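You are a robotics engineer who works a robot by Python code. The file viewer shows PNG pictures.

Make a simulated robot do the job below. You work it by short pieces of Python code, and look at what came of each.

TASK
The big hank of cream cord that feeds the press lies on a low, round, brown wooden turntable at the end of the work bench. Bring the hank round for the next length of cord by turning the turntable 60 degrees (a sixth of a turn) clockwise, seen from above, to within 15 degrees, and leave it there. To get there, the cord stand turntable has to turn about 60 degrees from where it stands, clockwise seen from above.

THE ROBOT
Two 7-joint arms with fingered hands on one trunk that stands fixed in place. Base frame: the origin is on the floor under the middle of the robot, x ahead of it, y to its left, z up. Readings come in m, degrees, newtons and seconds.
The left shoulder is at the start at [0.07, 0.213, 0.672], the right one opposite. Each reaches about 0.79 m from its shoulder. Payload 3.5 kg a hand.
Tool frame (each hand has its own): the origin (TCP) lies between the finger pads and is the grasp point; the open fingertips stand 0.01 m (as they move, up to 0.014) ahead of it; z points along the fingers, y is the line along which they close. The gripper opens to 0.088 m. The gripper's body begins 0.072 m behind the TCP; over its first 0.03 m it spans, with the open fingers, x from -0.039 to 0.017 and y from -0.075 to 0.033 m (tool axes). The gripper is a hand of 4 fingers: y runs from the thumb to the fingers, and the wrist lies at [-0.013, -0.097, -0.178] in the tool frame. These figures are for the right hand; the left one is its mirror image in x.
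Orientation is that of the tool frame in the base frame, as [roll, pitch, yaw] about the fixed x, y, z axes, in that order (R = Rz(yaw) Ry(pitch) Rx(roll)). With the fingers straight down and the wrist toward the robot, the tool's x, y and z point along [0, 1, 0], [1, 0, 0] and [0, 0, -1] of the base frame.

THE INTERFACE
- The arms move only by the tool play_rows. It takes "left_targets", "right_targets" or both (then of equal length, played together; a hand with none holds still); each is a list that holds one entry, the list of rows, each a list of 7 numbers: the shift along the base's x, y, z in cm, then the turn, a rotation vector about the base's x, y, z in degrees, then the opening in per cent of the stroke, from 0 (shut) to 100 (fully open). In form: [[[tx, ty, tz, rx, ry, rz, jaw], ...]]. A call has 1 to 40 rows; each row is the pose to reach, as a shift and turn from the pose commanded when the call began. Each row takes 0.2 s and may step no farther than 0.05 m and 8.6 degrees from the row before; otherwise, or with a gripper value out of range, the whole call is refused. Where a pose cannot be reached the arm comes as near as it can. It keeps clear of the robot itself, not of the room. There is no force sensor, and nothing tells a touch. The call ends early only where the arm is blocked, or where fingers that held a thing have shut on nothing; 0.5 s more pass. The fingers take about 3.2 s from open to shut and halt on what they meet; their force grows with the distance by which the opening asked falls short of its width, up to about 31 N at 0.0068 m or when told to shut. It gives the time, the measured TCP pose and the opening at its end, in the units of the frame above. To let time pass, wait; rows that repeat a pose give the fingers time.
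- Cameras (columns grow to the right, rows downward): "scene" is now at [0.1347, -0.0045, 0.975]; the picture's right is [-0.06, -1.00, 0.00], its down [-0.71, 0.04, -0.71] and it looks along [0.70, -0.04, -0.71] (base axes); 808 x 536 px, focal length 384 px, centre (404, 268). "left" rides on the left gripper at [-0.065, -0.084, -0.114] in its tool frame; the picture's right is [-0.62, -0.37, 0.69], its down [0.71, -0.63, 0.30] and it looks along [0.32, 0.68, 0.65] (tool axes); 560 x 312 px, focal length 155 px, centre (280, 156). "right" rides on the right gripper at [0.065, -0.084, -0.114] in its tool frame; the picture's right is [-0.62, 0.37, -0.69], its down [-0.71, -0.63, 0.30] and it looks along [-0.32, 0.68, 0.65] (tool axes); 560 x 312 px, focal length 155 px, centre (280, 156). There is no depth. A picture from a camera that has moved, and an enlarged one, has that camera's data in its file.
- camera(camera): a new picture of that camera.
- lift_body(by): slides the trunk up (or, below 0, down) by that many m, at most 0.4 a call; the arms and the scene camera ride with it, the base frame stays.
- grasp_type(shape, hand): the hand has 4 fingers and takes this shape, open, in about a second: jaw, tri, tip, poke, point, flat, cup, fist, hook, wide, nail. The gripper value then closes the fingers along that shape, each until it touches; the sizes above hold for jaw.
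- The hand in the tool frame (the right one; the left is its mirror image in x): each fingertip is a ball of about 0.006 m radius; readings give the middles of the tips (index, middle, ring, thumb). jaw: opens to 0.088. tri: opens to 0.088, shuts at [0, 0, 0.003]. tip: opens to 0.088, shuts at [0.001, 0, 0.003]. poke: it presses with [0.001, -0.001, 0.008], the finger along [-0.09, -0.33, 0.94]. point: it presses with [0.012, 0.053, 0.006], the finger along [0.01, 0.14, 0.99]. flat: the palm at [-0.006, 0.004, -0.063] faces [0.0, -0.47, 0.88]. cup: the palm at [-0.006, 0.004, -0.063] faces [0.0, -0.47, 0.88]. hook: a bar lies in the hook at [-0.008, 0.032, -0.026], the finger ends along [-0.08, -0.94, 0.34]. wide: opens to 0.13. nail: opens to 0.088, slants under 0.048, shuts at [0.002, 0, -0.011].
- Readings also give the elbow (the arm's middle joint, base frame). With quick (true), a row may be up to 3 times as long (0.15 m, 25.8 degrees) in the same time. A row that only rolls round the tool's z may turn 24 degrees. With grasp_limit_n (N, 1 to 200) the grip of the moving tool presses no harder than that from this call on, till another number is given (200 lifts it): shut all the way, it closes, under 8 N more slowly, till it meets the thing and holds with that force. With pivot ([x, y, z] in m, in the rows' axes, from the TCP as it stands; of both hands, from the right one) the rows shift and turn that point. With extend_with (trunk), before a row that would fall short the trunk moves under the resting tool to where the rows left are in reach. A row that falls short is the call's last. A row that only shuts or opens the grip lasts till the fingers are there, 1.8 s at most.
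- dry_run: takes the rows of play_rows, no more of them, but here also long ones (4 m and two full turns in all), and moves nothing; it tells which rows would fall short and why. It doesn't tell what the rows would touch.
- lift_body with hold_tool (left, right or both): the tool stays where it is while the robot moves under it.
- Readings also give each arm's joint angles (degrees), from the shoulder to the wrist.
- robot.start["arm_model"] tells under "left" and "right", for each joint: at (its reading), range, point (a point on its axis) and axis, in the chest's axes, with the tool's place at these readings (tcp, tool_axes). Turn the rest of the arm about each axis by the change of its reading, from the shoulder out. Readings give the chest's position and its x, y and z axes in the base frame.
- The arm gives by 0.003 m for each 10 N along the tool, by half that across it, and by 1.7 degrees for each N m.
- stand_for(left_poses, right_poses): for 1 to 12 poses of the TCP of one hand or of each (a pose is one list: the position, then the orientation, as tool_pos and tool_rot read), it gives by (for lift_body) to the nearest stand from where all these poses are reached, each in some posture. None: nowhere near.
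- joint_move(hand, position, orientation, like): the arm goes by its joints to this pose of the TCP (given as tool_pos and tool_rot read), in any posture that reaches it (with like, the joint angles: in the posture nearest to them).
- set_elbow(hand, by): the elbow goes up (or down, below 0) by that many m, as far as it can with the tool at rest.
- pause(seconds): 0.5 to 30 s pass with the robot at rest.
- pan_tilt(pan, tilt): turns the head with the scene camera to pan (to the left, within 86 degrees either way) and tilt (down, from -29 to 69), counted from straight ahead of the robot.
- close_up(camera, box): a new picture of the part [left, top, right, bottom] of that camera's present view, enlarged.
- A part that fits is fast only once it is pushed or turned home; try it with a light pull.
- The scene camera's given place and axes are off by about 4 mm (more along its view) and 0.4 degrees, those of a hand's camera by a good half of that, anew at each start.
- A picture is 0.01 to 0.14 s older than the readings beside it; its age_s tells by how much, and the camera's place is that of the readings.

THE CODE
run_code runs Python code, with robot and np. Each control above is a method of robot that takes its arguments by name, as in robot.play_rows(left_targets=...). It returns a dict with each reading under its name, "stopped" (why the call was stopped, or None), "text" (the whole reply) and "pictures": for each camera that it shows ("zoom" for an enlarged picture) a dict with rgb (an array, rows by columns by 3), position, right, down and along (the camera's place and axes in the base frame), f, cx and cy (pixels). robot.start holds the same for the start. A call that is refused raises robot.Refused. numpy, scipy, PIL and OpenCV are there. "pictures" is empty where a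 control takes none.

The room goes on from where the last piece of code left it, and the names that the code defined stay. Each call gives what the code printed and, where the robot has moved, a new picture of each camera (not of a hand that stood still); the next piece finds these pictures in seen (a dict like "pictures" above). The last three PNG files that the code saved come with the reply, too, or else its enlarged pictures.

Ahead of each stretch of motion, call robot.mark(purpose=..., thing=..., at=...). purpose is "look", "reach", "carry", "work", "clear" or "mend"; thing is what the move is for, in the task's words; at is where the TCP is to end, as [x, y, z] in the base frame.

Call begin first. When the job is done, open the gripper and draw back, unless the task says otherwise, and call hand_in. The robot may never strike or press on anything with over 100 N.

Request:
begin()

```text
The code runs in /workdir/runs/start0.
time: 0.0
left_tool_pos: [0.4044, 0.1957, 0.4699]
left_tool_rot: [-179.9, 0.0, 90.0]
left_width: 0.088
left_shape: jaw
left_fingertips: [[-0.005, 0.0492, 0.0022], [0.0088, 0.0495, 0.0032], [0.0222, 0.0494, 0.0001], [0.0005, -0.0498, 0.0016]]
left_joint angles: [155.9, 3.4, 4.4, 144.0, 6.1, 24.9, 1.7]
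left_elbow: [0.2164, 0.2294, 0.9257]
right_tool_pos: [0.5037, -0.1648, 0.5093]
right_tool_rot: [-179.9, 0.0, 90.0]
right_width: 0.0878
right_shape: jaw
right_fingertips: [[0.0047, 0.0483, 0.0027], [-0.0094, 0.05, 0.0029], [-0.0232, 0.0502, -0.0003], [-0.0005, -0.0507, 0.0015]]
right_joint angles: [152.9, 2.0, 10.8, 121.8, 10.6, 5.4, 3.9]
right_elbow: [0.2319, -0.218, 0.9197]
trunk travel left (down, up): [-0.235, 0.605]
chest position: [0.002, 0.0002, 0.6725]
chest axes: [[1.0, 0.0, -0.0026], [0.0, 1.0, -0.0001], [0.0026, 0.0001, 1.0]]
head pan, tilt: [-3.2, 45.0]
at 0 s; pictures: scene, right, left
```

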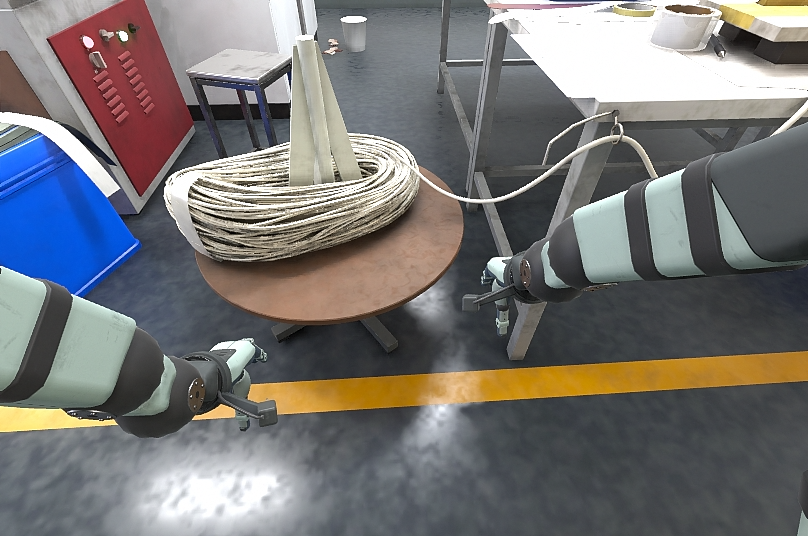

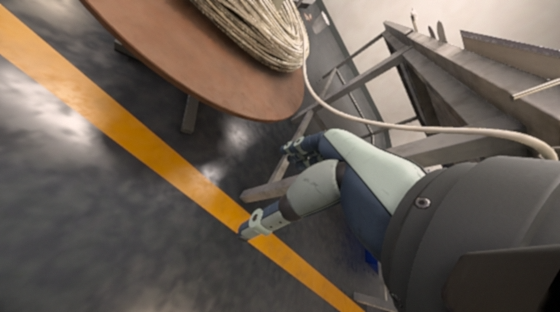

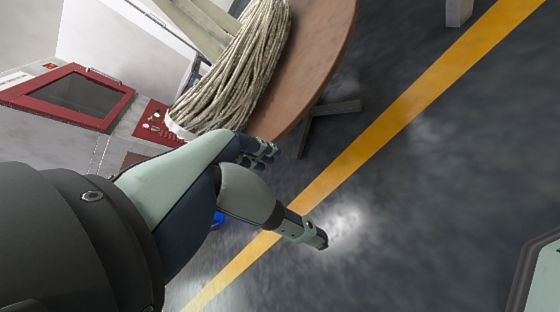

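```python
import json
from PIL import Image
S=robot.start
print({k:v for k,v in S.items() if k not in('pictures','text')})
for k,p in S['pictures'].items():
    print(k,{a:b for a,b in p.items() if a!='rgb'})
    Image.fromarray(p['rgb']).save(f'/tmp/s0_{k}.png') if False else None
P0=S['pictures']
z=robot.close_up(camera='scene',box=[150,20,500,370])
Z0=z['pictures']['zoom']
print({a:b for a,b in Z0.items() if a!='rgb'},Z0['rgb'].shape)
```

```text
{'stopped': None, 'time': 0.0, 'left_tool_pos': [0.4044, 0.1957, 0.4699], 'left_tool_rot': [-179.9, 0.0, 90.0], 'left_width': 0.088, 'left_shape': 'jaw', 'left_fingertips': [[-0.005, 0.0492, 0.0022], [0.0088, 0.0495, 0.0032], [0.0222, 0.0494, 0.0001], [0.0005, -0.0498, 0.0016]], 'left_joint angles': [155.9, 3.4, 4.4, 144.0, 6.1, 24.9, 1.7], 'left_elbow': [0.2164, 0.2294, 0.9257], 'right_tool_pos': [0.5037, -0.1648, 0.5093], 'right_tool_rot': [-179.9, 0.0, 90.0], 'right_width': 0.0878, 'right_shape': 'jaw', 'right_fingertips': [[0.0047, 0.0483, 0.0027], [-0.0094, 0.05, 0.0029], [-0.0232, 0.0502, -0.0003], [-0.0005, -0.0507, 0.0015]], 'right_joint angles': [152.9, 2.0, 10.8, 121.8, 10.6, 5.4, 3.9], 'right_elbow': [0.2319, -0.218, 0.9197], 'trunk travel left (down, up)': [-0.235, 0.605], 'chest position': [0.002, 0.0002, 0.6725], 'chest axes': [[1.0, 0.0, -0.0026], [0.0, 1.0, -0.0001], [0.0026, 0.0001, 1.0]], 'head pan, tilt': [-3.2, 45.0], 'arm_model': {'left': {'at': [155.9, 3.45, 4.38, 144.04, 6.06, 24.92, 1.66], 'range': [[-66.0, 170.0], [-23.0, 147.0], [-147.0, 147.0], [2.0, 144.0], [-84.0, 84.0], [-115.0, 115.0], [-172.0, 172.0]], 'point': [[0.0682, 0.1453, 0.0004], [0.0682, 0.2128, 0.0004], [0.1041, 0.2181, 0.0811], [0.2142, 0.2283, 0.258], [0.2886, 0.2069, 0.0483], [0.3039, 0.2078, -0.0223], [0.3371, 0.2078, -0.0662]],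 'axis': [[0.0, -1.0, -0.0001], [-0.9139, 0.0, 0.406], [-0.4053, -0.0601, -0.9122], [0.0454, 0.9953, -0.0857], [0.977, -0.0264, 0.2115], [-0.0232, -0.9996, -0.0176], [-0.6038, 0.0, 0.7971]], 'slides': [False, False, False, False, False, False, False], 'tcp': [0.4013, 0.1952, -0.1999], 'tool_axes': [[0.0001, 1.0, 0.0002], [1.0, -0.0001, 0.0025], [0.0025, 0.0002, -1.0]]}, 'right': {'at': [152.9, 2.04, 10.76, 121.79, 10.61, 5.43, 3.92], 'range': [[-66.0, 170.0], [-23.0, 147.0], [-147.0, 147.0], [2.0, 144.0], [-84.0, 84.0], [-115.0, 115.0], [-172.0, 172.0]], 'point': [[0.0682, -0.1455, 0.0003], [0.0682, -0.213, 0.0003], [0.1083, -0.2161, 0.0792], [0.2273, -0.2181, 0.2505], [0.3645, -0.1768, 0.0789], [0.4026, -0.1773, 0.0175], [0.4359, -0.1773, -0.0263]], 'axis': [[0.0, -1.0, -0.0001], [0.8914, 0.0, -0.4533], [0.453, -0.0357, 0.8908], [-0.1506, 0.9818, 0.1159], [-0.8479, -0.068, -0.5257], [0.0544, -0.9977, 0.0412], [0.6051, 0.0001, -0.7961]], 'slides': [False, False, False, False, False, False, False], 'tcp': [0.5002, -0.1646, -0.1599], 'tool_axes': [[0.0, 1.0, 0.0002], [1.0, 0.0, 0.0042], [0.0042, 0.0002, -1.0]]}}}
scene {'position': array([ 0.1347, -0.0045,  0.975 ]), 'right': array([-5.510e-02, -9.985e-01,  2.000e-04]), 'down': array([-0.7077,  0.0389, -0.7055]), 'along': array([ 0.7044, -0.039 , -0.7088]), 'f': 383.7, 'cx': 404.0, 'cy': 268.0, 'age_s': 0.022}
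right {'position': array([ 0.4185, -0.1008,  0.6235]), 'right': array([ 0.37  , -0.62  ,  0.6919]), 'down': array([-0.6305, -0.7146, -0.3031]), 'along': array([ 0.6823, -0.3241, -0.6553]), 'f': 155.2, 'cx': 280.0, 'cy': 156.0, 'age_s': 0.033}
left {'position': array([0.3187, 0.13  , 0.5825]), 'right': array([-0.3708, -0.6196, -0.6919]), 'down': array([-0.6304,  0.7149, -0.3023]), 'along': array([ 0.682 ,  0.3241, -0.6557]), 'f': 155.2, 'cx': 280.0, 'cy': 156.0, 'age_s': 0.04}
{'position': array([ 0.1347, -0.0045,  0.975 ]), 'right': array([-5.510e-02, -9.985e-01,  2.000e-04]), 'down': array([-0.7077,  0.0389, -0.7055]), 'along': array([ 0.7044, -0.039 , -0.7088]), 'f': 587.6, 'cx': 525.0, 'cy': 379.8, 'age_s': 0.022} (536, 808, 3)
at 0 s; pictures: 002_zoom.png
```

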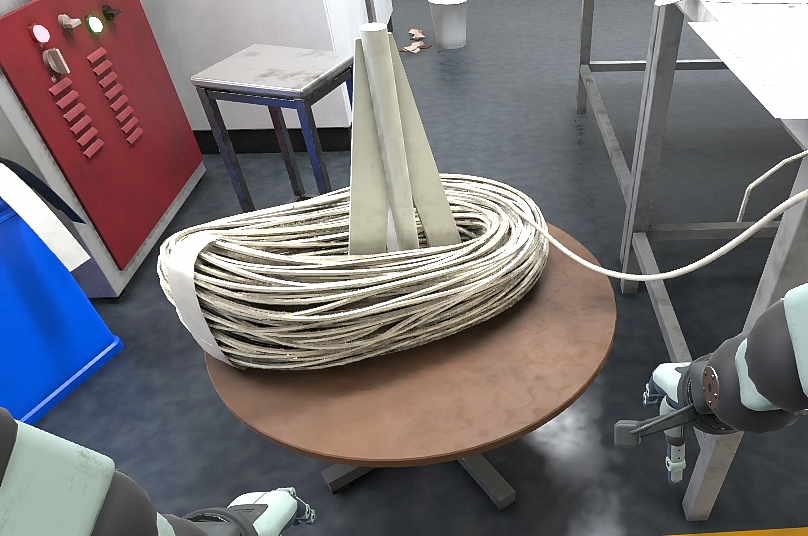

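```python
zr=robot.close_up(camera='right',box=[60,0,340,156])['pictures']['zoom']
zl=robot.close_up(camera='left',box=[130,0,410,156])['pictures']['zoom']
zs=robot.close_up(camera='scene',box=[180,150,480,350])['pictures']['zoom']
for z in (zr,zl,zs): print({a:b for a,b in z.items() if a!='rgb'},z['rgb'].shape)
```

```text
{'position': array([ 0.4185, -0.1008,  0.6235]), 'right': array([ 0.37  , -0.62  ,  0.6919]), 'down': array([-0.6305, -0.7146, -0.3031]), 'along': array([ 0.6823, -0.3241, -0.6553]), 'f': 310.4, 'cx': 440.0, 'cy': 312.0, 'age_s': 0.033} (312, 560, 3)
{'position': array([0.3187, 0.13  , 0.5825]), 'right': array([-0.3708, -0.6196, -0.6919]), 'down': array([-0.6304,  0.7149, -0.3023]), 'along': array([ 0.682 ,  0.3241, -0.6557]), 'f': 310.4, 'cx': 300.0, 'cy': 312.0, 'age_s': 0.04} (312, 560, 3)
{'position': array([ 0.1347, -0.0045,  0.975 ]), 'right': array([-5.510e-02, -9.985e-01,  2.000e-04]), 'down': array([-0.7077,  0.0389, -0.7055]), 'along': array([ 0.7044, -0.039 , -0.7088]), 'f': 1028.4, 'cx': 602.3, 'cy': 316.2, 'age_s': 0.022} (536, 808, 3)
at 0 s; pictures: 003_zoom.png, 004_zoom.png, 005_zoom.png
```

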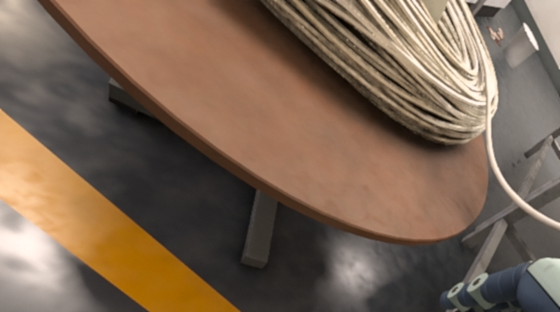

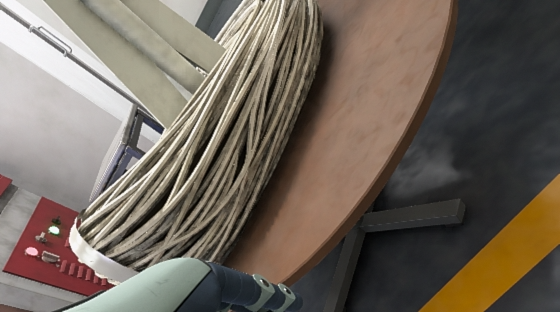

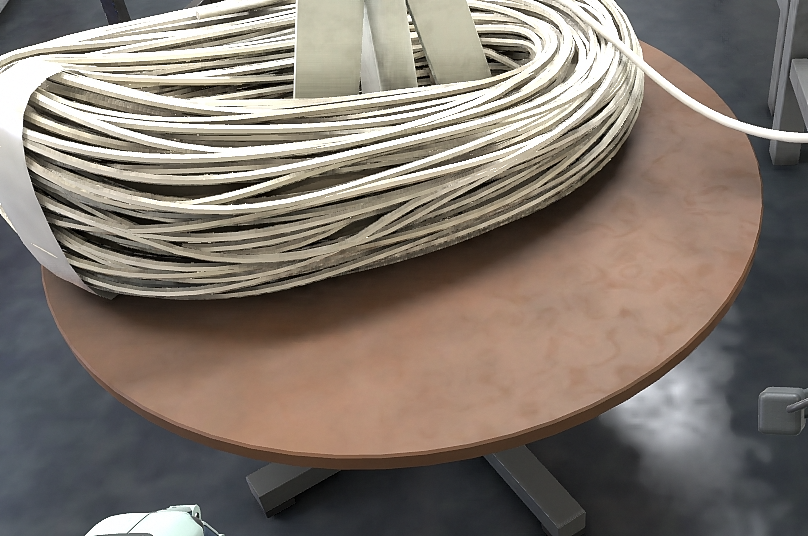

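```python
import cv2
from scipy.optimize import least_squares
from scipy.spatial.transform import Rotation as Rot
def proj(c,P):
    P=np.atleast_2d(P)-c['position']
    d=P@c['along']
    return np.stack([c['cx']+c['f']*(P@c['right'])/d, c['cy']+c['f']*(P@c['down'])/d],1)
def ray(c,u,v):
    d=c['along']+c['right']*(u-c['cx'])/c['f']+c['down']*(v-c['cy'])/c['f']
    return d/np.linalg.norm(d)
def onz(c,u,v,z):
    d=ray(c,u,v); return c['position']+d*(z-c['position'][2])/d[2]
def tri(obs):
    A=np.zeros((3,3));b=np.zeros(3)
    for c,u,v in obs:
        d=ray(c,u,v);M=np.eye(3)-np.outer(d,d);A+=M;b+=M@c['position']
    P=np.linalg.solve(A,b)
    return P,[np.round(proj(c,P)[0]-[u,v],1) for c,u,v in obs]
def up(c,s=2): return cv2.resize(c['rgb'],None,fx=s,fy=s,interpolation=cv2.INTER_CUBIC)
def brown(c):
    a=cv2.GaussianBlur(c['rgb'],(3,3),0).astype(float)
    m=((a[...,0]-a[...,2])/(a.sum(2)+1)>0.11)&((a[...,0]-a[...,1])/(a.sum(2)+1)>0.085)&((a[...,1]-a[...,2])/(a.sum(2)+1)<0.17)
    m=cv2.morphologyEx(m.astype(np.uint8),cv2.MORPH_OPEN,np.ones((3,3)))
    n,l,st,_=cv2.connectedComponentsWithStats(m)
    return (l==1+np.argmax(st[1:,4])).astype(np.uint8)
for nm,c in (('r',zr),('l',zl),('s',zs)):
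    m=brown(c); im=up(c)
    cs,_=cv2.findContours(m,cv2.RETR_EXTERNAL,cv2.CHAIN_APPROX_NONE)
    c['cont']=max(cs,key=len)[:,0,:]
    for p in c['cont'][::3]: cv2.circle(im,(int(p[0]*2+1),int(p[1]*2+1)),1,(0,255,0),-1)
    Image.fromarray(im).save(f'm_{nm}.png')
```

```text
at 0 s; pictures: m_r.png, m_l.png, m_s.png
```

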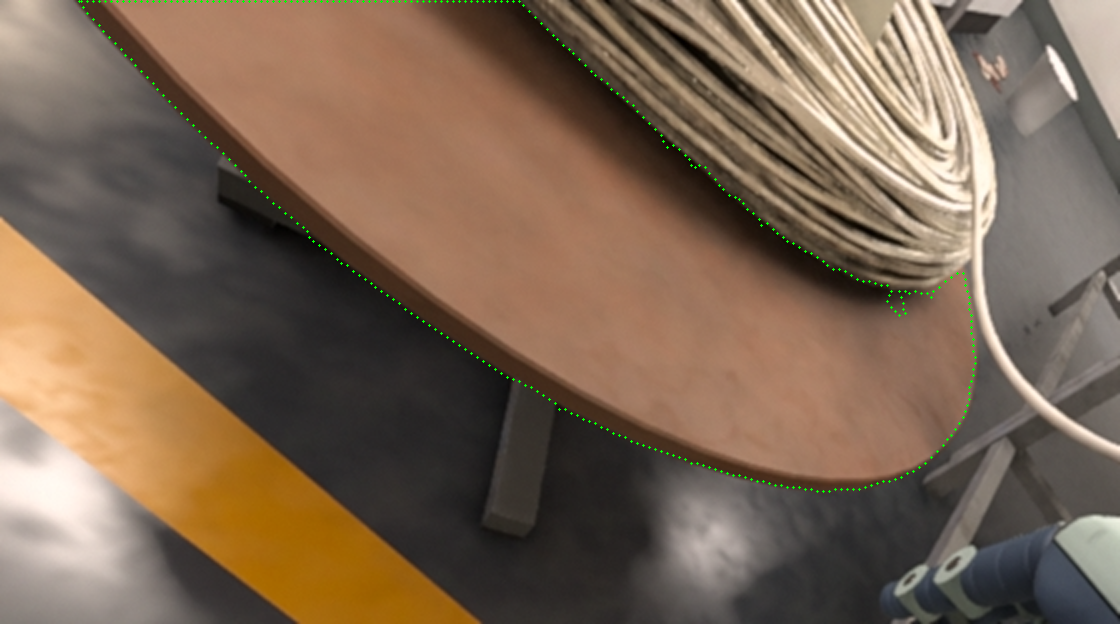

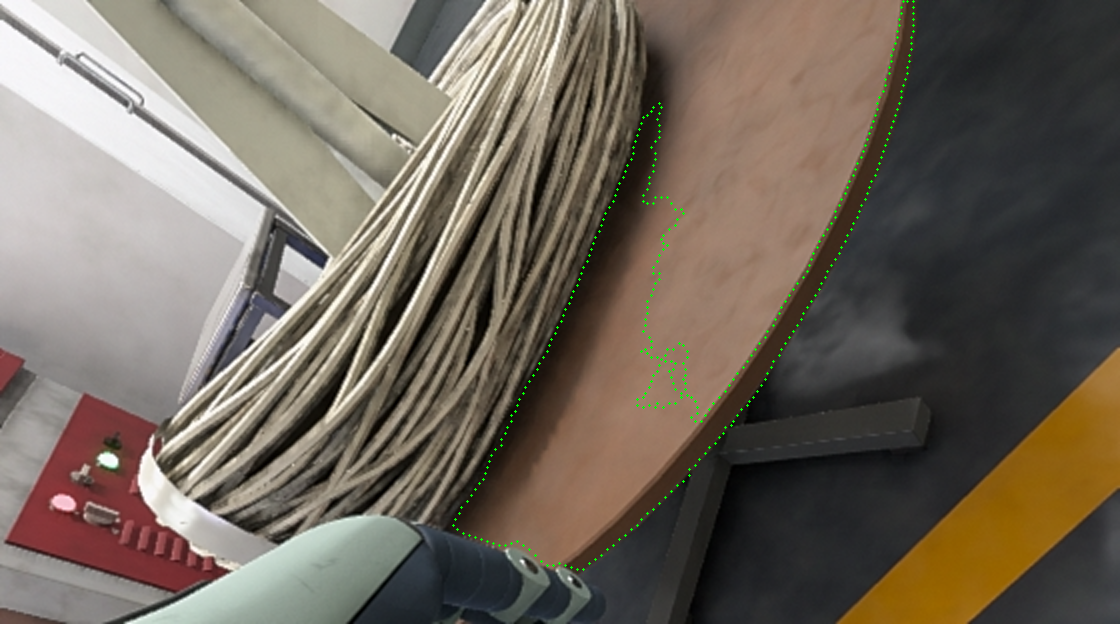

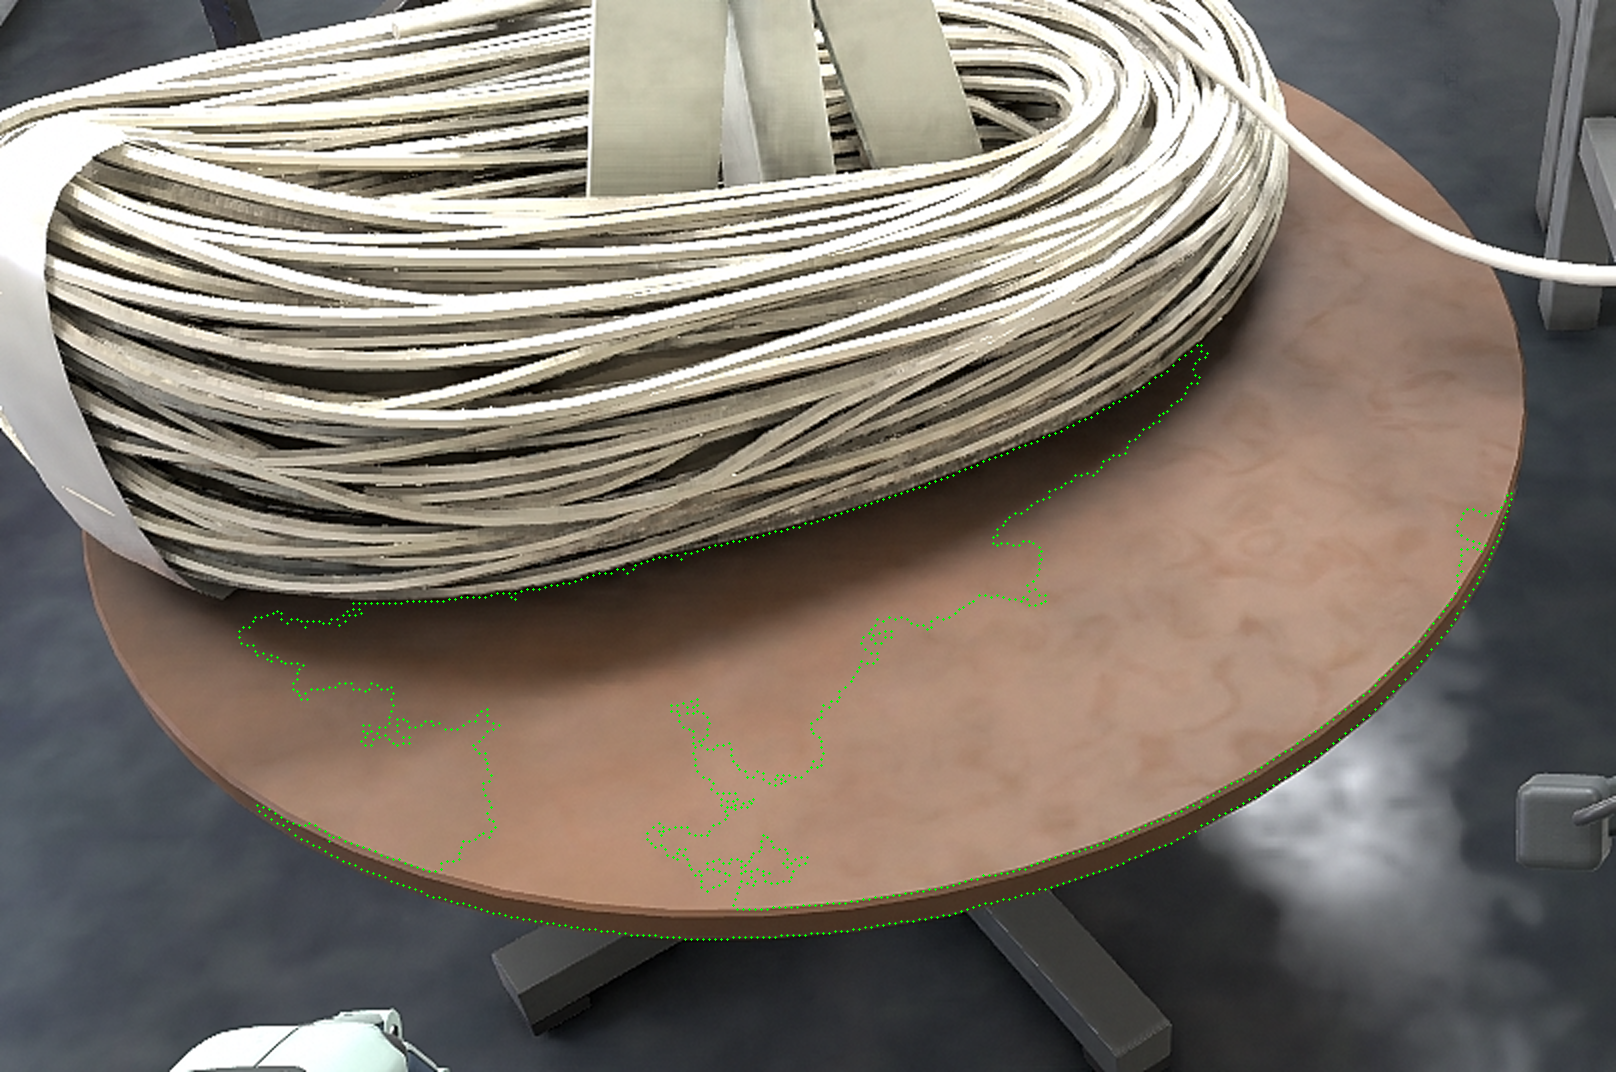

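```python
D=[(zr,0,[(80,2),(220,153),(310,235),(420,318),(513,378),(600,427),(720,469),(820,490)]),
(zr,1,[(105,0),(185,85),(330,218),(450,312),(560,383),(700,448),(800,476),(930,460),(968,400),(975,350),(965,275)]),
(zl,0,[(913,10),(908,80),(880,170),(830,270),(760,385),(690,472),(585,568)]),
(zl,1,[(903,10),(895,80),(850,190),(790,295),(700,425),(565,565)]),
(zs,0,[(300,843),(500,915),(720,939),(900,922),(1100,871),(1300,768),(1440,635)]),
(zs,1,[(85,560),(150,700),(260,802),(500,890),(740,913),(900,895),(1100,845),(1300,740),(1440,612),(1523,400),(1490,265),(1400,155),(1290,85)])]
th=np.linspace(0,2*np.pi,3000)
def circ(cx,cy,R,z): return np.stack([cx+R*np.cos(th),cy+R*np.sin(th),z+0*th],1)
def res(x):
    o=[]
    for c,top,pts in D:
        z=x[3] if top else x[3]-x[4]
        for u,v in pts:
            p=onz(c,u/2,v/2,z); r=np.hypot(p[0]-x[0],p[1]-x[1])
            q=p.copy(); q[:2]=x[:2]+(p[:2]-x[:2])*x[2]/r
            t=np.array([-(q[1]-x[1]),q[0]-x[0],0]); a=proj(c,q)[0]; tt=proj(c,q+t*1e-3)[0]-a; tt/=np.linalg.norm(tt)
            e=np.array([u/2,v/2])-a
            o.append(e[0]*tt[1]-e[1]*tt[0])
    return np.array(o)
f=least_squares(res,[0.85,0.15,0.3,0.35,0.015]); print(f.x,np.round(f.fun,1))
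X=f.x
for nm,c in (('r',zr),('l',zl),('s',Z0)):
    im=up(c)
    for z in (X[3],X[3]-X[4]):
        for p in proj(c,circ(X[0],X[1],X[2],z))[::12]: cv2.circle(im,(int(p[0]*2),int(p[1]*2)),1,(0,255,0),-1)
    for z in np.arange(0,0.9,0.05):
        p=proj(c,[X[0],X[1],z])[0]; cv2.circle(im,(int(p[0]*2),int(p[1]*2)),3,(255,0,0),-1)
    Image.fromarray(im).save(f'm_{nm}.png')
print(tri([(zr,505/2,513/2),(zl,922/2,415/2),(zs,1142/2,1040/2)]))
```

```text
[0.97618614 0.13883355 0.35141109 0.33453641 0.01716302] [-4.9 -4.  -3.8 -2.1 -1.1 -1.1  2.4  1.5 -5.9 -4.5 -2.8 -2.4 -1.7  0.5
  1.2  1.1  2.5  1.6  0.6 -7.1 -6.8 -4.9 -2.  -1.8 -1.1  0.2 -7.4 -8.5
 -4.7 -1.4 -0.7 -1.6  2.   3.9  3.9  5.1  4.7  5.3  5.8 -1.7  1.7  1.1
  4.2  3.4  4.9  4.1  6.1  5.9  2.7 -0.4 -3.1 -4.1]
(array([ 0.73211504, -0.00516351,  0.06208928]), [array([0.6, 1.5]), array([-5.4, -2.6]), array([0.1, 9.3])])
at 0 s; pictures: m_r.png, m_l.png, m_s.png
```

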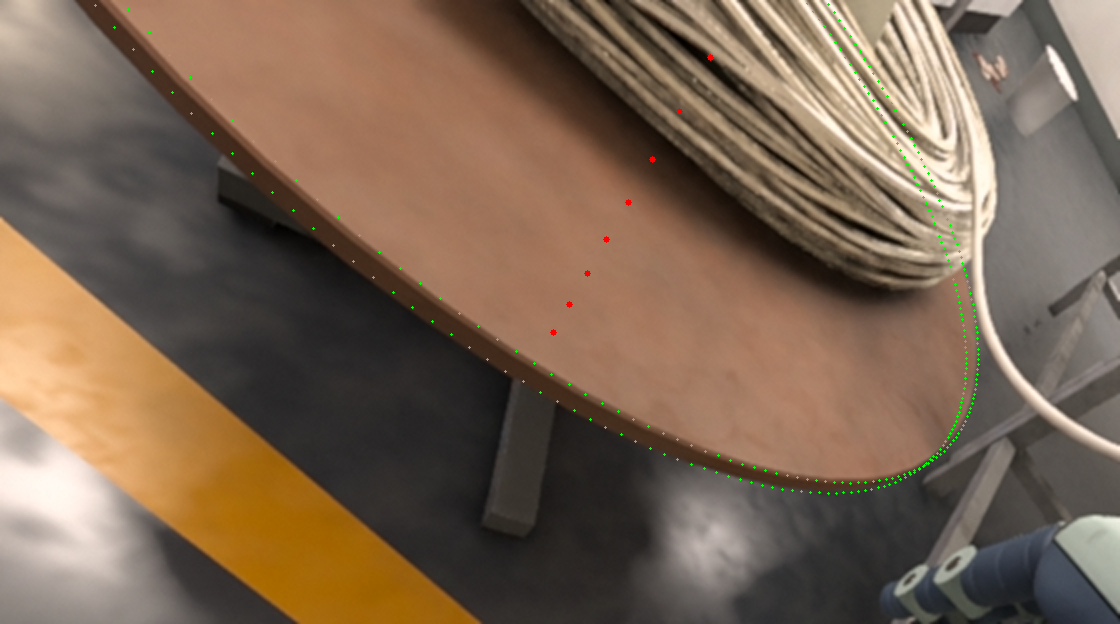

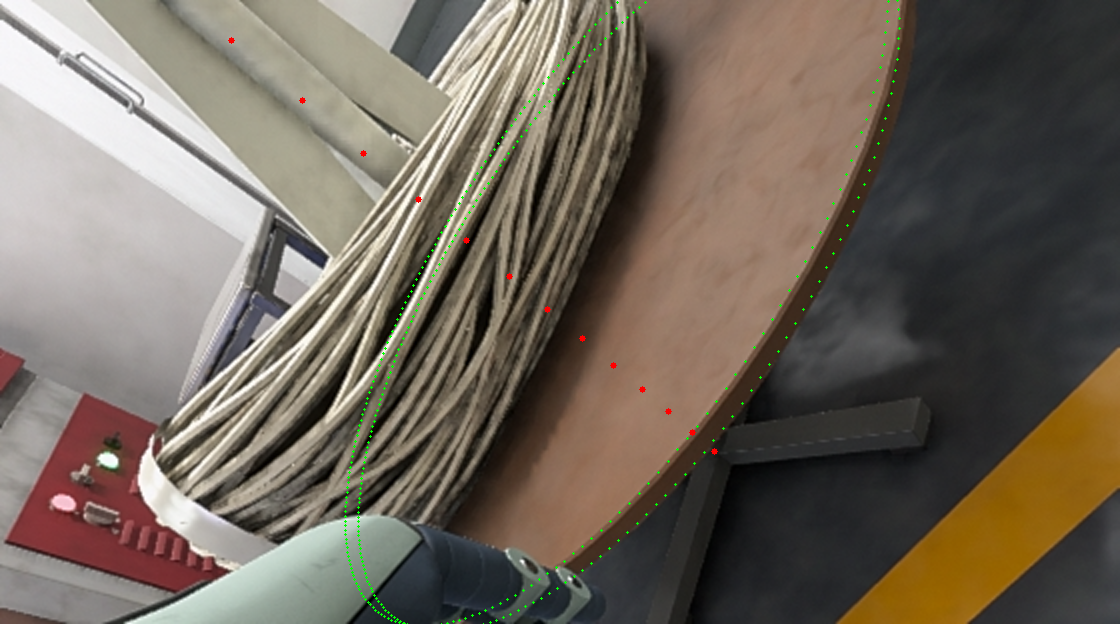

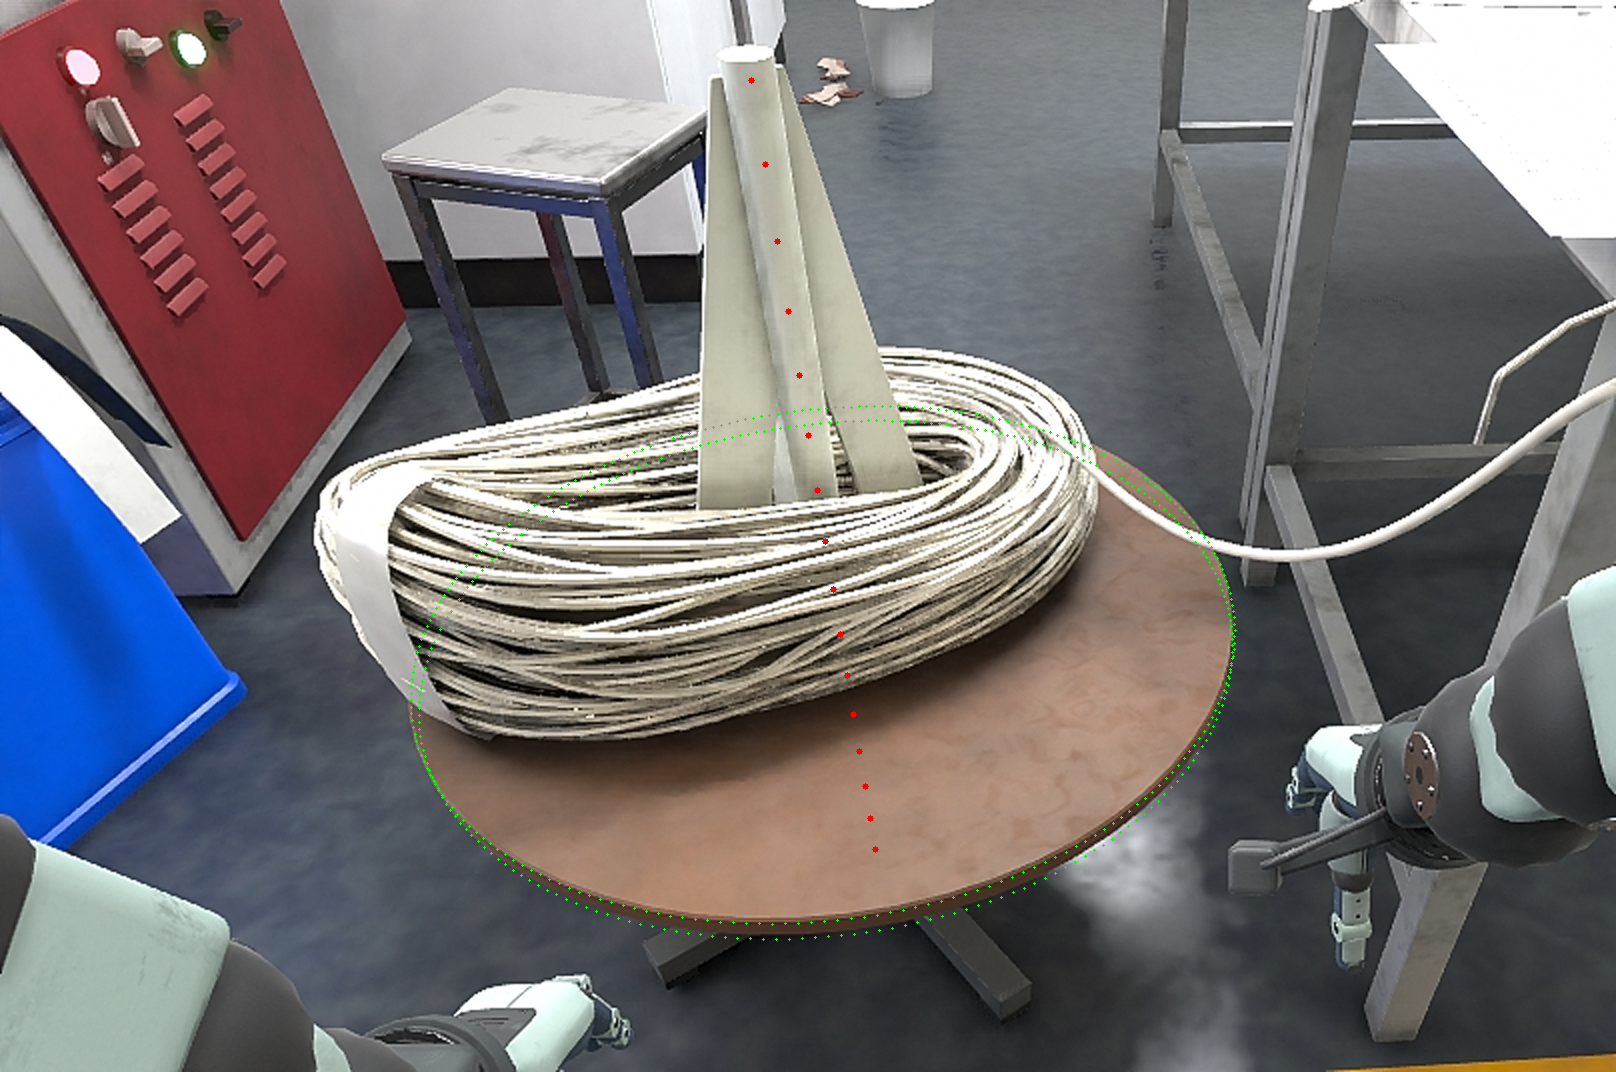

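```python
Dall=D
for nm,c in (('r',zr),('l',zl),('s',zs)):
    D=[d for d in Dall if d[0] is c]
    for z in (0.30,0.33,0.36,0.39,0.42):
        f=least_squares(lambda x:res(np.array([x[0],x[1],x[2],z,x[3]])),[0.95,0.14,0.35,0.017])
        print(nm,z,np.round(f.x,4),'near',round(f.x[0]-f.x[2],4),'rms',np.round(np.sqrt(np.mean(f.fun**2)),2))
D=Dall
def pert(c,e):
    R=Rot.from_rotvec(e[:3]).as_matrix()
    d=dict(c); d['position']=c['position']+e[3:]
    for k in('right','down','along'): d[k]=R@c[k]
    return d
def res2(x):
    global D
    cams={id(zr):pert(zr,x[5:11]),id(zl):pert(zl,x[11:17]),id(zs):pert(zs,x[17:23])}
    D=[(cams[id(c)],t,p) for c,t,p in Dall]
    r=res(x[:5]); D=Dall
    sg=np.r_[[np.radians(.25)]*3,[.0025]*3,[np.radians(.25)]*3,[.0025]*3,[np.radians(.4)]*3,[.005]*3]
    return np.r_[r/0.8,x[5:]/sg]
f=least_squares(res2,np.r_[X,np.zeros(18)],x_scale=0.01); print(np.round(f.x[:5],4),np.round(f.fun,1))
print(np.sqrt(np.diag(np.linalg.inv(f.jac.T@f.jac)))[:5])
```

```text
r 0.3 [1.0392 0.174  0.3947 0.0186] near 0.6445 rms 0.69
r 0.33 [0.9817 0.1485 0.3581 0.0168] near 0.6235 rms 0.69
r 0.36 [0.9241 0.123  0.3215 0.0151] near 0.6026 rms 0.69
r 0.39 [0.8665 0.0975 0.2849 0.0134] near 0.5816 rms 0.69
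r 0.42 [0.809  0.072  0.2483 0.0117] near 0.5607 rms 0.69
l 0.3 [1.0731 0.1321 0.4094 0.0181] near 0.6636 rms 1.07
l 0.33 [0.993  0.1319 0.366  0.0162] near 0.627 rms 1.07
l 0.36 [0.9129 0.1317 0.3225 0.0143] near 0.5904 rms 1.07
l 0.39 [0.8328 0.1314 0.279  0.0124] near 0.5538 rms 1.07
l 0.42 [0.7526 0.1312 0.2355 0.0104] near 0.5171 rms 1.07
s 0.3 [1.0288 0.1496 0.3725 0.0185] near 0.6563 rms 1.0
s 0.33 [0.9891 0.1428 0.3559 0.0177] near 0.6331 rms 1.0
s 0.36 [0.9493 0.1359 0.3394 0.0169] near 0.61 rms 1.0
s 0.39 [0.9096 0.1291 0.3228 0.0161] near 0.5868 rms 1.0
s 0.42 [0.8699 0.1222 0.3063 0.0152] near 0.5636 rms 1.0
[0.9556 0.1351 0.3427 0.3438 0.0162] [ 1.2 -0.2 -1.2 -0.4 -0.  -0.9  2.4  0.2 -0.1  0.2  0.4 -0.5 -0.8  0.7
  0.4 -1.3  0.9  0.4 -0.2  1.3 -0.7 -0.4  1.6  0.2 -0.   0.2  0.1 -3.3
 -0.6  1.9  1.2 -1.8 -0.7  0.4 -0.6  0.3 -0.9 -0.6  0.4 -0.4  1.3 -1.1
  1.4 -0.5  0.7 -1.   0.9  0.7 -0.2 -0.1 -0.3  0.1 -0.1  0.2 -0.3 -0.6
 -0.6  0.4 -0.2 -0.6  0.9  0.5  0.8 -0.1  0.3  1.2 -0.4  0.3 -0.3 -0.5]
[0.00739901 0.00285527 0.00375508 0.00423653 0.00043701]
at 0 s; pictures: none, as the robot has not moved
```

```python
XF=f.x.copy()
C=XF[:2].copy(); RD=XF[2]; ZT=XF[3]; TH=XF[4]
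def rimpose(theta,alpha=15,inset=0.022,off=0,z=None):
    t=np.radians(theta); r=RD-inset
    p=np.array([C[0]+r*np.cos(t),C[1]+r*np.sin(t),ZT-TH/2 if z is None else z])
    yw=t+np.pi+np.radians(off); a=np.radians(alpha)
    h=np.array([np.cos(yw),np.sin(yw),0]); U=np.array([0,0,1.])
    zz=h*np.cos(a)-U*np.sin(a); yy=h*np.sin(a)+U*np.cos(a)
    return p,Rot.from_matrix(np.stack([np.cross(yy,zz),yy,zz],1))
def as6(p,R): return [float(v) for v in np.r_[p,R.as_euler('xyz',degrees=True)]]
def row(p0,R0,p,R,j): return [float(v) for v in np.r_[(p-p0)*100,(R*R0.inv()).as_rotvec(degrees=True),j]]
pL=np.array(S['left_tool_pos']);RL=Rot.from_euler('xyz',S['left_tool_rot'],degrees=True)
for t0 in (210,205,200):
  for al in (10,20):
    ps=[rimpose(t0,al,-0.04)]+[rimpose(t0-d,al) for d in (0,15,30,45,60)]+[rimpose(t0-60,al,-0.05)]
    print(t0,al,robot.stand_for(left_poses=[as6(*p) for p in ps])['text'])
    print('   ',robot.dry_run(left_targets=[[row(pL,RL,*p,100) for p in ps]])['text'])
c=P0['scene']
for nm,uv in dict(bin=(140,247),bin2=(80,297),leg=(516,358),cab=(135,213),stool=(275,170)).items(): print(nm,onz(c,*uv,0))
```

```text
210 10 by: None
    left hand would fall short: row 1, 2, 3, 4, 5, 6, 7 (row 1: the arm would meet the robot's body; short by 0.239 m and 57.0 degrees; the last pose is in reach with the trunk moved by -0.1 m; with extend_with the robot looks for a place from which the rows are in reach)
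left fingertips at the last pose, as now bent (base frame): [[0.621, 0.321, 0.384], [0.629, 0.333, 0.385], [0.633, 0.347, 0.385], [0.608, 0.335, 0.287]]
210 20 by: None
    left hand would fall short: row 1, 2, 3, 4, 5, 6, 7 (row 1: the arm would meet the robot's body; short by 0.219 m and 46.0 degrees; another posture of the arm reaches the last pose; with extend_with the robot looks for a place from which the rows are in reach)
left fingertips at the last pose, as now bent (base frame): [[0.628, 0.317, 0.381], [0.636, 0.329, 0.382], [0.641, 0.342, 0.383], [0.6, 0.339, 0.289]]
205 10 by: None
    left hand would fall short: row 1, 2, 3, 4, 5, 6, 7 (row 1: the arm would meet the robot's body; short by 0.217 m and 55.0 degrees; the last pose is in reach with the trunk moved by -0.2 m; with extend_with the robot looks for a place from which the rows are in reach)
left fingertips at the last pose, as now bent (base frame): [[0.638, 0.35, 0.384], [0.647, 0.361, 0.385], [0.653, 0.374, 0.385], [0.626, 0.364, 0.287]]
205 20 by: -0.2
    left hand would fall short: row 1, 2, 3, 4, 5, 6, 7 (row 1: the arm would meet the robot's body; short by 0.192 m and 43.0 degrees; the last pose is in reach with the trunk moved by -0.15 m; with extend_with the robot looks for a place from which the rows are in reach)
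left fingertips at the last pose, as now bent (base frame): [[0.645, 0.345, 0.381], [0.654, 0.356, 0.382], [0.66, 0.369, 0.383], [0.619, 0.369, 0.289]]
200 10 by: None
    left hand would fall short: row 1, 2, 3, 4, 5, 6, 7 (row 1: the arm would meet the robot's body; short by 0.2 m and 54.0 degrees; the last pose is in reach with the trunk moved by -0.2 m; with extend_with the robot looks for a place from which the rows are in reach)
left fingertips at the last pose, as now bent (base frame): [[0.658, 0.377, 0.384], [0.668, 0.387, 0.385], [0.675, 0.399, 0.385], [0.648, 0.392, 0.287]]
200 20 by: None
    left hand would fall short: row 1, 2, 3, 4, 5, 6, 7 (row 1: the arm would meet the robot's body; short by 0.176 m and 42.0 degrees; the last pose is in reach with the trunk moved by -0.15 m; with extend_with the robot looks for a place from which the rows are in reach)
left fingertips at the last pose, as now bent (base frame): [[0.665, 0.371, 0.381], [0.675, 0.381, 0.382], [0.682, 0.394, 0.383], [0.641, 0.398, 0.289]]
bin [1.27074135 0.93493858 0.        ]
bin2 [1.02675247 1.02779159 0.        ]
leg [ 7.17231056e-01 -3.62874727e-01 -1.11022302e-16]
cab [1.48932648 1.04690053 0.        ]
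stool [1.80128448 0.52435124 0.        ]
at 0 s; pictures: scene
```

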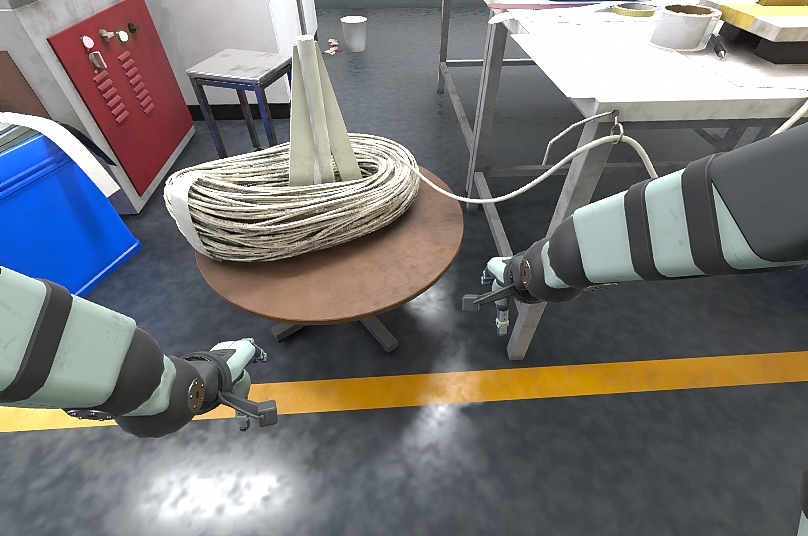

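```python
def fk(q,hand='left'):
    m=S['arm_model'][hand]; R=np.eye(3); t=np.zeros(3); pts=[]
    for i in range(7):
        a=np.array(m['axis'][i]);a/=np.linalg.norm(a);p=np.array(m['point'][i])
        pts.append(R@p+t)
        Ri=Rot.from_rotvec(a*np.radians(q[i]-m['at'][i])).as_matrix()
        t=R@(p-Ri@p)+t; R=R@Ri
    return R@np.array(m['tcp'])+t, R@np.array(m['tool_axes']).T, np.array(pts)
CH=np.array(S['chest position'])
def ik(p,R,q0,dz,hand='left',w=2e-4):
    m=S['arm_model'][hand]; lo,hi=np.array(m['range']).T
    q=np.clip(q0,lo+.1,hi-.1)
    for it in range(2):
        qq=q.copy()
        def r(q):
            pp,RR,_=fk(q,hand)
            return np.r_[pp+CH+[0,0,dz]-p,0.2*Rot.from_matrix(RR@R.as_matrix().T).as_rotvec(),w*(q-qq)]
        f=least_squares(r,q,bounds=(lo,hi)); q=f.x
    return q,np.linalg.norm(f.fun[:6]),fk(q,hand)[2]+CH+[0,0,dz]
from scipy.spatial.transform import Slerp
def lerp(a,b,n):
    sl=Slerp([0,1],Rot.concatenate([a[1],b[1]]))
    return [(a[0]+(b[0]-a[0])*s,sl(s)) for s in np.arange(1,n+1)/n]
np.set_printoptions(suppress=True,linewidth=170,precision=3)
for dz in (-0.12,-0.2):
  for t0,al in ((205,15),(200,20)):
    q=np.array(S['left_joint angles']); print('dz',dz,t0,al)
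    ps=lerp((pL+[0,0,dz],RL),rimpose(t0,al,-0.04),4)+[rimpose(t0-d,al) for d in (0,15,30,45,60)]+[rimpose(t0-60,al,-0.05)]
    for p in ps:
        q,e,pts=ik(*p,q,dz); print('  ',np.round(q),round(e,4),'elb',pts[3],'wr',pts[5])
```

```text
dz -0.12 205 15
   [146. -23.  21. 139.  36.  39.  50.] 0.0003 elb [0.243 0.088 0.759] wr [0.308 0.13  0.485]
   [122. -23.  36. 119.  84.  37.  69.] 0.0113 elb [0.306 0.082 0.676] wr [0.333 0.056 0.437]
   [111. -23.  35.  94.  84.  44.  53.] 0.0594 elb [0.325 0.082 0.629] wr [0.394 0.01  0.408]
   [ 70. -23.  65.  38.  64. 111.  -1.] 0.0003 elb [0.312 0.074 0.452] wr [ 0.425 -0.098  0.288]
   [ 73. -23.  49.  32.  44.  93. -14.] 0.0003 elb [0.317 0.078 0.459] wr [ 0.481 -0.072  0.288]
   [ 86.   1.  44.  77.  46. 106.   1.] 0.0 elb [0.364 0.199 0.514] wr [0.444 0.058 0.288]
   [ 96.   1.  14.  87.  41. 104.  29.] 0.0 elb [0.367 0.212 0.559] wr [0.441 0.193 0.288]
   [ 90.  -4. -20.  75.  31. 103.  55.] 0.0 elb [0.365 0.205 0.526] wr [0.474 0.324 0.288]
   [ 70.  12. -46.  28.  11.  91.  63.] 0.0005 elb [0.33  0.296 0.436] wr [0.538 0.442 0.288]
   [ 75.  11. -45.  49.  12. 108.  65.] 0.0 elb [0.341 0.291 0.461] wr [0.48  0.484 0.288]
dz -0.12 200 20
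   [147. -23.  17. 140.  28.  41.  44.] 0.0003 elb [0.239 0.09  0.764] wr [0.307 0.143 0.488]
   [123. -23.  33. 125.  84.  40.  74.] 0.0027 elb [0.306 0.083 0.677] wr [0.322 0.077 0.436]
   [115. -23.  33. 103.  84.  44.  61.] 0.045 elb [0.322 0.083 0.642] wr [0.378 0.034 0.412]
   [ 76.  -4.  66.  74.  44. 115. -21.] 0.0014 elb [0.352 0.166 0.473] wr [ 0.404 -0.052  0.306]
   [ 81.  -7.  56.  62.  40. 101. -18.] 0.0 elb [0.354 0.153 0.491] wr [ 0.462 -0.031  0.305]
   [ 95.   4.  34.  88.  38. 101.   3.] 0.0 elb [0.367 0.22  0.554] wr [0.436 0.102 0.305]
   [100.  -5.  -3.  91.  30.  99.  35.] 0.0 elb [0.365 0.19  0.578] wr [0.445 0.238 0.305]
   [ 86.  -5. -37.  71.  19. 100.  58.] 0.0 elb [0.364 0.202 0.512] wr [0.489 0.367 0.305]
   [ 67.  21. -54.  12.   1.  81.  60.] 0.0157 elb [0.311 0.339 0.434] wr [0.548 0.468 0.315]
   [ 64.  27. -54.  11.  -0.  90.  62.] 0.0011 elb [0.29  0.37  0.429] wr [0.508 0.525 0.306]
dz -0.2 205 15
   [152. -23.  21. 140.  31.  36.  46.] 0.0003 elb [0.221 0.088 0.696] wr [0.307 0.13  0.425]
   [130. -23.  39. 123.  84.  33.  69.] 0.0027 elb [0.287 0.081 0.626] wr [0.326 0.052 0.389]
   [124. -23.  39. 102.  84.  38.  54.] 0.0508 elb [0.303 0.081 0.601] wr [0.385 0.007 0.386]
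   [ 77. -23.  79.  39.  81. 115.   4.] 0.0154 elb [0.323 0.072 0.409] wr [ 0.439 -0.105  0.285]
   [ 83. -20.  63.  40.  70.  98.   1.] 0.0001 elb [0.335 0.086 0.429] wr [ 0.481 -0.072  0.288]
   [ 89.   8.  64.  84.  74. 110.  11.] 0.0 elb [0.366 0.23  0.456] wr [0.444 0.058 0.288]
   [103.  10.  30.  94.  78. 107.  49.] 0.0001 elb [0.361 0.249 0.517] wr [0.441 0.193 0.288]
   [100.  -0. -10.  81.  67. 107.  84.] 0.0001 elb [0.366 0.216 0.499] wr [0.474 0.324 0.288]
   [ 81.   6. -45.  45.  39.  97.  93.] 0.0001 elb [0.355 0.264 0.408] wr [0.539 0.442 0.288]
   [ 88.  10. -38.  61.  40. 114.  92.] 0.0 elb [0.357 0.281 0.441] wr [0.48  0.484 0.288]
dz -0.2 200 20
   [153. -22.  17. 141.  23.  38.  41.] 0.0001 elb [0.218 0.093 0.7  ] wr [0.307 0.143 0.428]
   [134. -23.  35. 129.  77.  36.  70.] 0.0002 elb [0.278 0.082 0.64 ] wr [0.32  0.076 0.394]
   [126. -23.  37. 109.  84.  38.  61.] 0.0349 elb [0.297 0.082 0.611] wr [0.369 0.029 0.386]
   [113. -23.  37.  82.  84.  53.  44.] 0.0712 elb [0.323 0.082 0.554] wr [ 0.434 -0.011  0.36 ]
   [ 83.  -8.  76.  59.  84. 107.   9.] 0.0003 elb [0.356 0.146 0.431] wr [ 0.462 -0.031  0.305]
   [ 94.  12.  59.  91.  84. 104.  26.] 0.0001 elb [0.364 0.252 0.482] wr [0.435 0.102 0.305]
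   [107.   2.  12.  94.  82. 101.  72.] 0.0002 elb [0.36  0.215 0.534] wr [0.445 0.238 0.305]
   [ 95.  -4. -28.  75.  64. 103.  98.] 0.0001 elb [0.367 0.205 0.473] wr [0.489 0.367 0.305]
   [ 75.  16. -60.  22.  22.  86.  86.] 0.001 elb [0.333 0.32  0.387] wr [0.563 0.479 0.306]
   [ 80.  15. -55.  42.  26. 104.  91.] 0.0001 elb [0.341 0.314 0.408] wr [0.51  0.526 0.305]
at 0 s; pictures: none, as the robot has not moved
```

```python
FL=Rot.from_rotvec([0,0,np.pi])
def rim2(theta,alpha=10,inset=0.022,off=0,z=None):
    p,R=rimpose(theta,alpha,inset,off,z); return p,R*FL
for dz in (0,-0.1):
 for sg in (1,-1):
  for t0,al in ((205,10),):
    q=np.array([120,20,-sg*30,90,0,20,sg*130.]); print('dz',dz,t0,al,sg)
    ps=[rim2(t0,al,-0.04)]+[rim2(t0-d,al) for d in (0,15,30,45,60)]+[rim2(t0-60,al,-0.05)]
    for p in ps:
        q,e,pts=ik(*p,q,dz); print('  ',np.round(q),round(e,4),'elb',pts[3],'wr',pts[5])
for t0 in (210,205,200):
    ps=[rim2(t0,10,-0.04)]+[rim2(t0-d,10) for d in (0,15,30,45,60)]+[rim2(t0-60,10,-0.05)]
    print(t0,robot.stand_for(left_poses=[as6(*p) for p in ps])['text'])
    print('   ',robot.dry_run(left_targets=[[row(pL,RL,*p,100) for p in ps]])['text'])
```

```text
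dz 0 205 10 1
   [ 73. -23.  80.  30.  63.  46. 163.] 0.0024 elb [0.318 0.072 0.593] wr [ 0.469 -0.102  0.463]
   [ 69. -23.  98.  14.  37.  52. 124.] 0.0021 elb [0.315 0.071 0.584] wr [ 0.525 -0.077  0.462]
   [ 66.  13.  96.  70.  49.  57. 132.] 0.0 elb [0.341 0.254 0.558] wr [0.486 0.04  0.462]
   [ 68.  36.  89.  87.  34.  41. 113.] 0.0 elb [0.308 0.363 0.579] wr [0.477 0.164 0.462]
   [70. 48. 86. 79. 25. 14. 91.] 0.0 elb [0.276 0.412 0.596] wr [0.501 0.287 0.462]
   [ 75.  41.  77.  45.  24. -24.  74.] 0.0001 elb [0.302 0.384 0.603] wr [0.556 0.399 0.462]
   [ 74.  56.  77.  63.  22. -20.  73.] 0.0 elb [0.25  0.442 0.616] wr [0.497 0.441 0.462]
dz 0 205 10 -1
   [  83.  -23.   55.   44.   65.   25. -172.] 0.0159 elb [0.329 0.076 0.625] wr [ 0.46  -0.086  0.466]
   [  85.  -23.   40.   38.   53.   10. -172.] 0.0249 elb [0.332 0.081 0.629] wr [ 0.509 -0.05   0.467]
   [  97.   -8.   34.   72.   41.   21. -172.] 0.0 elb [0.361 0.156 0.686] wr [0.486 0.04  0.462]
   [ 107.  -12.   -4.   89.   -2.   25. -172.] 0.0001 elb [0.355 0.154 0.731] wr [0.477 0.164 0.462]
   [  91.  -16.  -50.   76.  -46.   32. -172.] 0.0001 elb [0.361 0.155 0.662] wr [0.501 0.287 0.462]
   [  77.   14.  -62.   20.  -58.   23. -165.] 0.0012 elb [0.34  0.311 0.597] wr [0.555 0.398 0.462]
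   [  74.    7.  -85.   44.  -71.   52. -172.] 0.0002 elb [0.348 0.276 0.589] wr [0.497 0.441 0.462]
dz -0.1 205 10 1
   [ 85. -22.  87.  38.  81.  45. 172.] 0.0007 elb [0.333 0.077 0.55 ] wr [ 0.471 -0.105  0.462]
   [ 85. -23.  88.  20.  66.  41. 151.] 0.0008 elb [0.329 0.071 0.548] wr [ 0.526 -0.078  0.462]
   [ 84.  12.  89.  77.  72.  46. 158.] 0.0 elb [0.363 0.247 0.545] wr [0.486 0.04  0.462]
   [ 85.  38.  87.  95.  53.  37. 131.] 0.0 elb [0.321 0.37  0.55 ] wr [0.477 0.164 0.462]
   [ 85.  52.  85.  89.  39.  14. 101.] 0.0 elb [0.273 0.428 0.552] wr [0.501 0.287 0.462]
   [ 88.  48.  77.  59.  36. -20.  77.] 0.0001 elb [0.289 0.413 0.56 ] wr [0.556 0.4   0.462]
   [ 89.  62.  78.  74.  36. -18.  75.] 0.0 elb [0.232 0.461 0.564] wr [0.497 0.441 0.462]
dz -0.1 205 10 -1
   [  95.  -23.   64.   48.   76.   20. -172.] 0.0052 elb [0.332 0.074 0.584] wr [ 0.467 -0.099  0.463]
   [  99.  -23.   46.   44.   62.    4. -172.] 0.0138 elb [0.334 0.079 0.593] wr [ 0.517 -0.063  0.463]
   [ 111.   -3.   41.   83.   48.   16. -172.] 0.0 elb [0.351 0.177 0.66 ] wr [0.486 0.04  0.462]
   [ 125.  -13.   -3.   99.   -5.   18. -172.] 0.0002 elb [0.323 0.149 0.713] wr [0.477 0.164 0.462]
   [ 101.  -22.  -62.   85.  -61.   31. -172.] 0.0003 elb [0.351 0.127 0.612] wr [0.501 0.287 0.462]
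   [  91.    7.  -71.   39.  -72.   28. -171.] 0.0001 elb [0.36  0.274 0.567] wr [0.556 0.399 0.462]
   [  81.    7.  -97.   43.  -84.   55. -172.] 0.0179 elb [0.357 0.279 0.533] wr [0.513 0.446 0.455]
210 by: None
    left hand would fall short: row 1, 2, 3 (row 1: the arm would meet the robot's body; short by 0.146 m and 64.0 degrees; another posture of the arm reaches the last pose; with extend_with the robot looks for a place from which the rows are in reach)
left fingertips at the last pose, as now bent (base frame): [[0.611, 0.339, 0.287], [0.605, 0.326, 0.286], [0.595, 0.315, 0.287], [0.623, 0.326, 0.385]]
205 by: -0.1
    left hand would fall short: row 1, 2 (row 1: joint 2, 7 at its end (1 is at the shoulder); short by 0.019 m and 9.0 degrees; another posture of the arm reaches the last pose; with extend_with the robot looks for a place from which the rows are in reach)
left fingertips at the last pose, as now bent (base frame): [[0.63, 0.368, 0.287], [0.623, 0.356, 0.286], [0.612, 0.346, 0.287], [0.641, 0.354, 0.385]]
200 by: -0.2
    every row is in reach
left fingertips at the last pose, as now bent (base frame): [[0.652, 0.395, 0.287], [0.643, 0.384, 0.286], [0.632, 0.375, 0.287], [0.661, 0.381, 0.385]]
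at 0 s; pictures: scene
```

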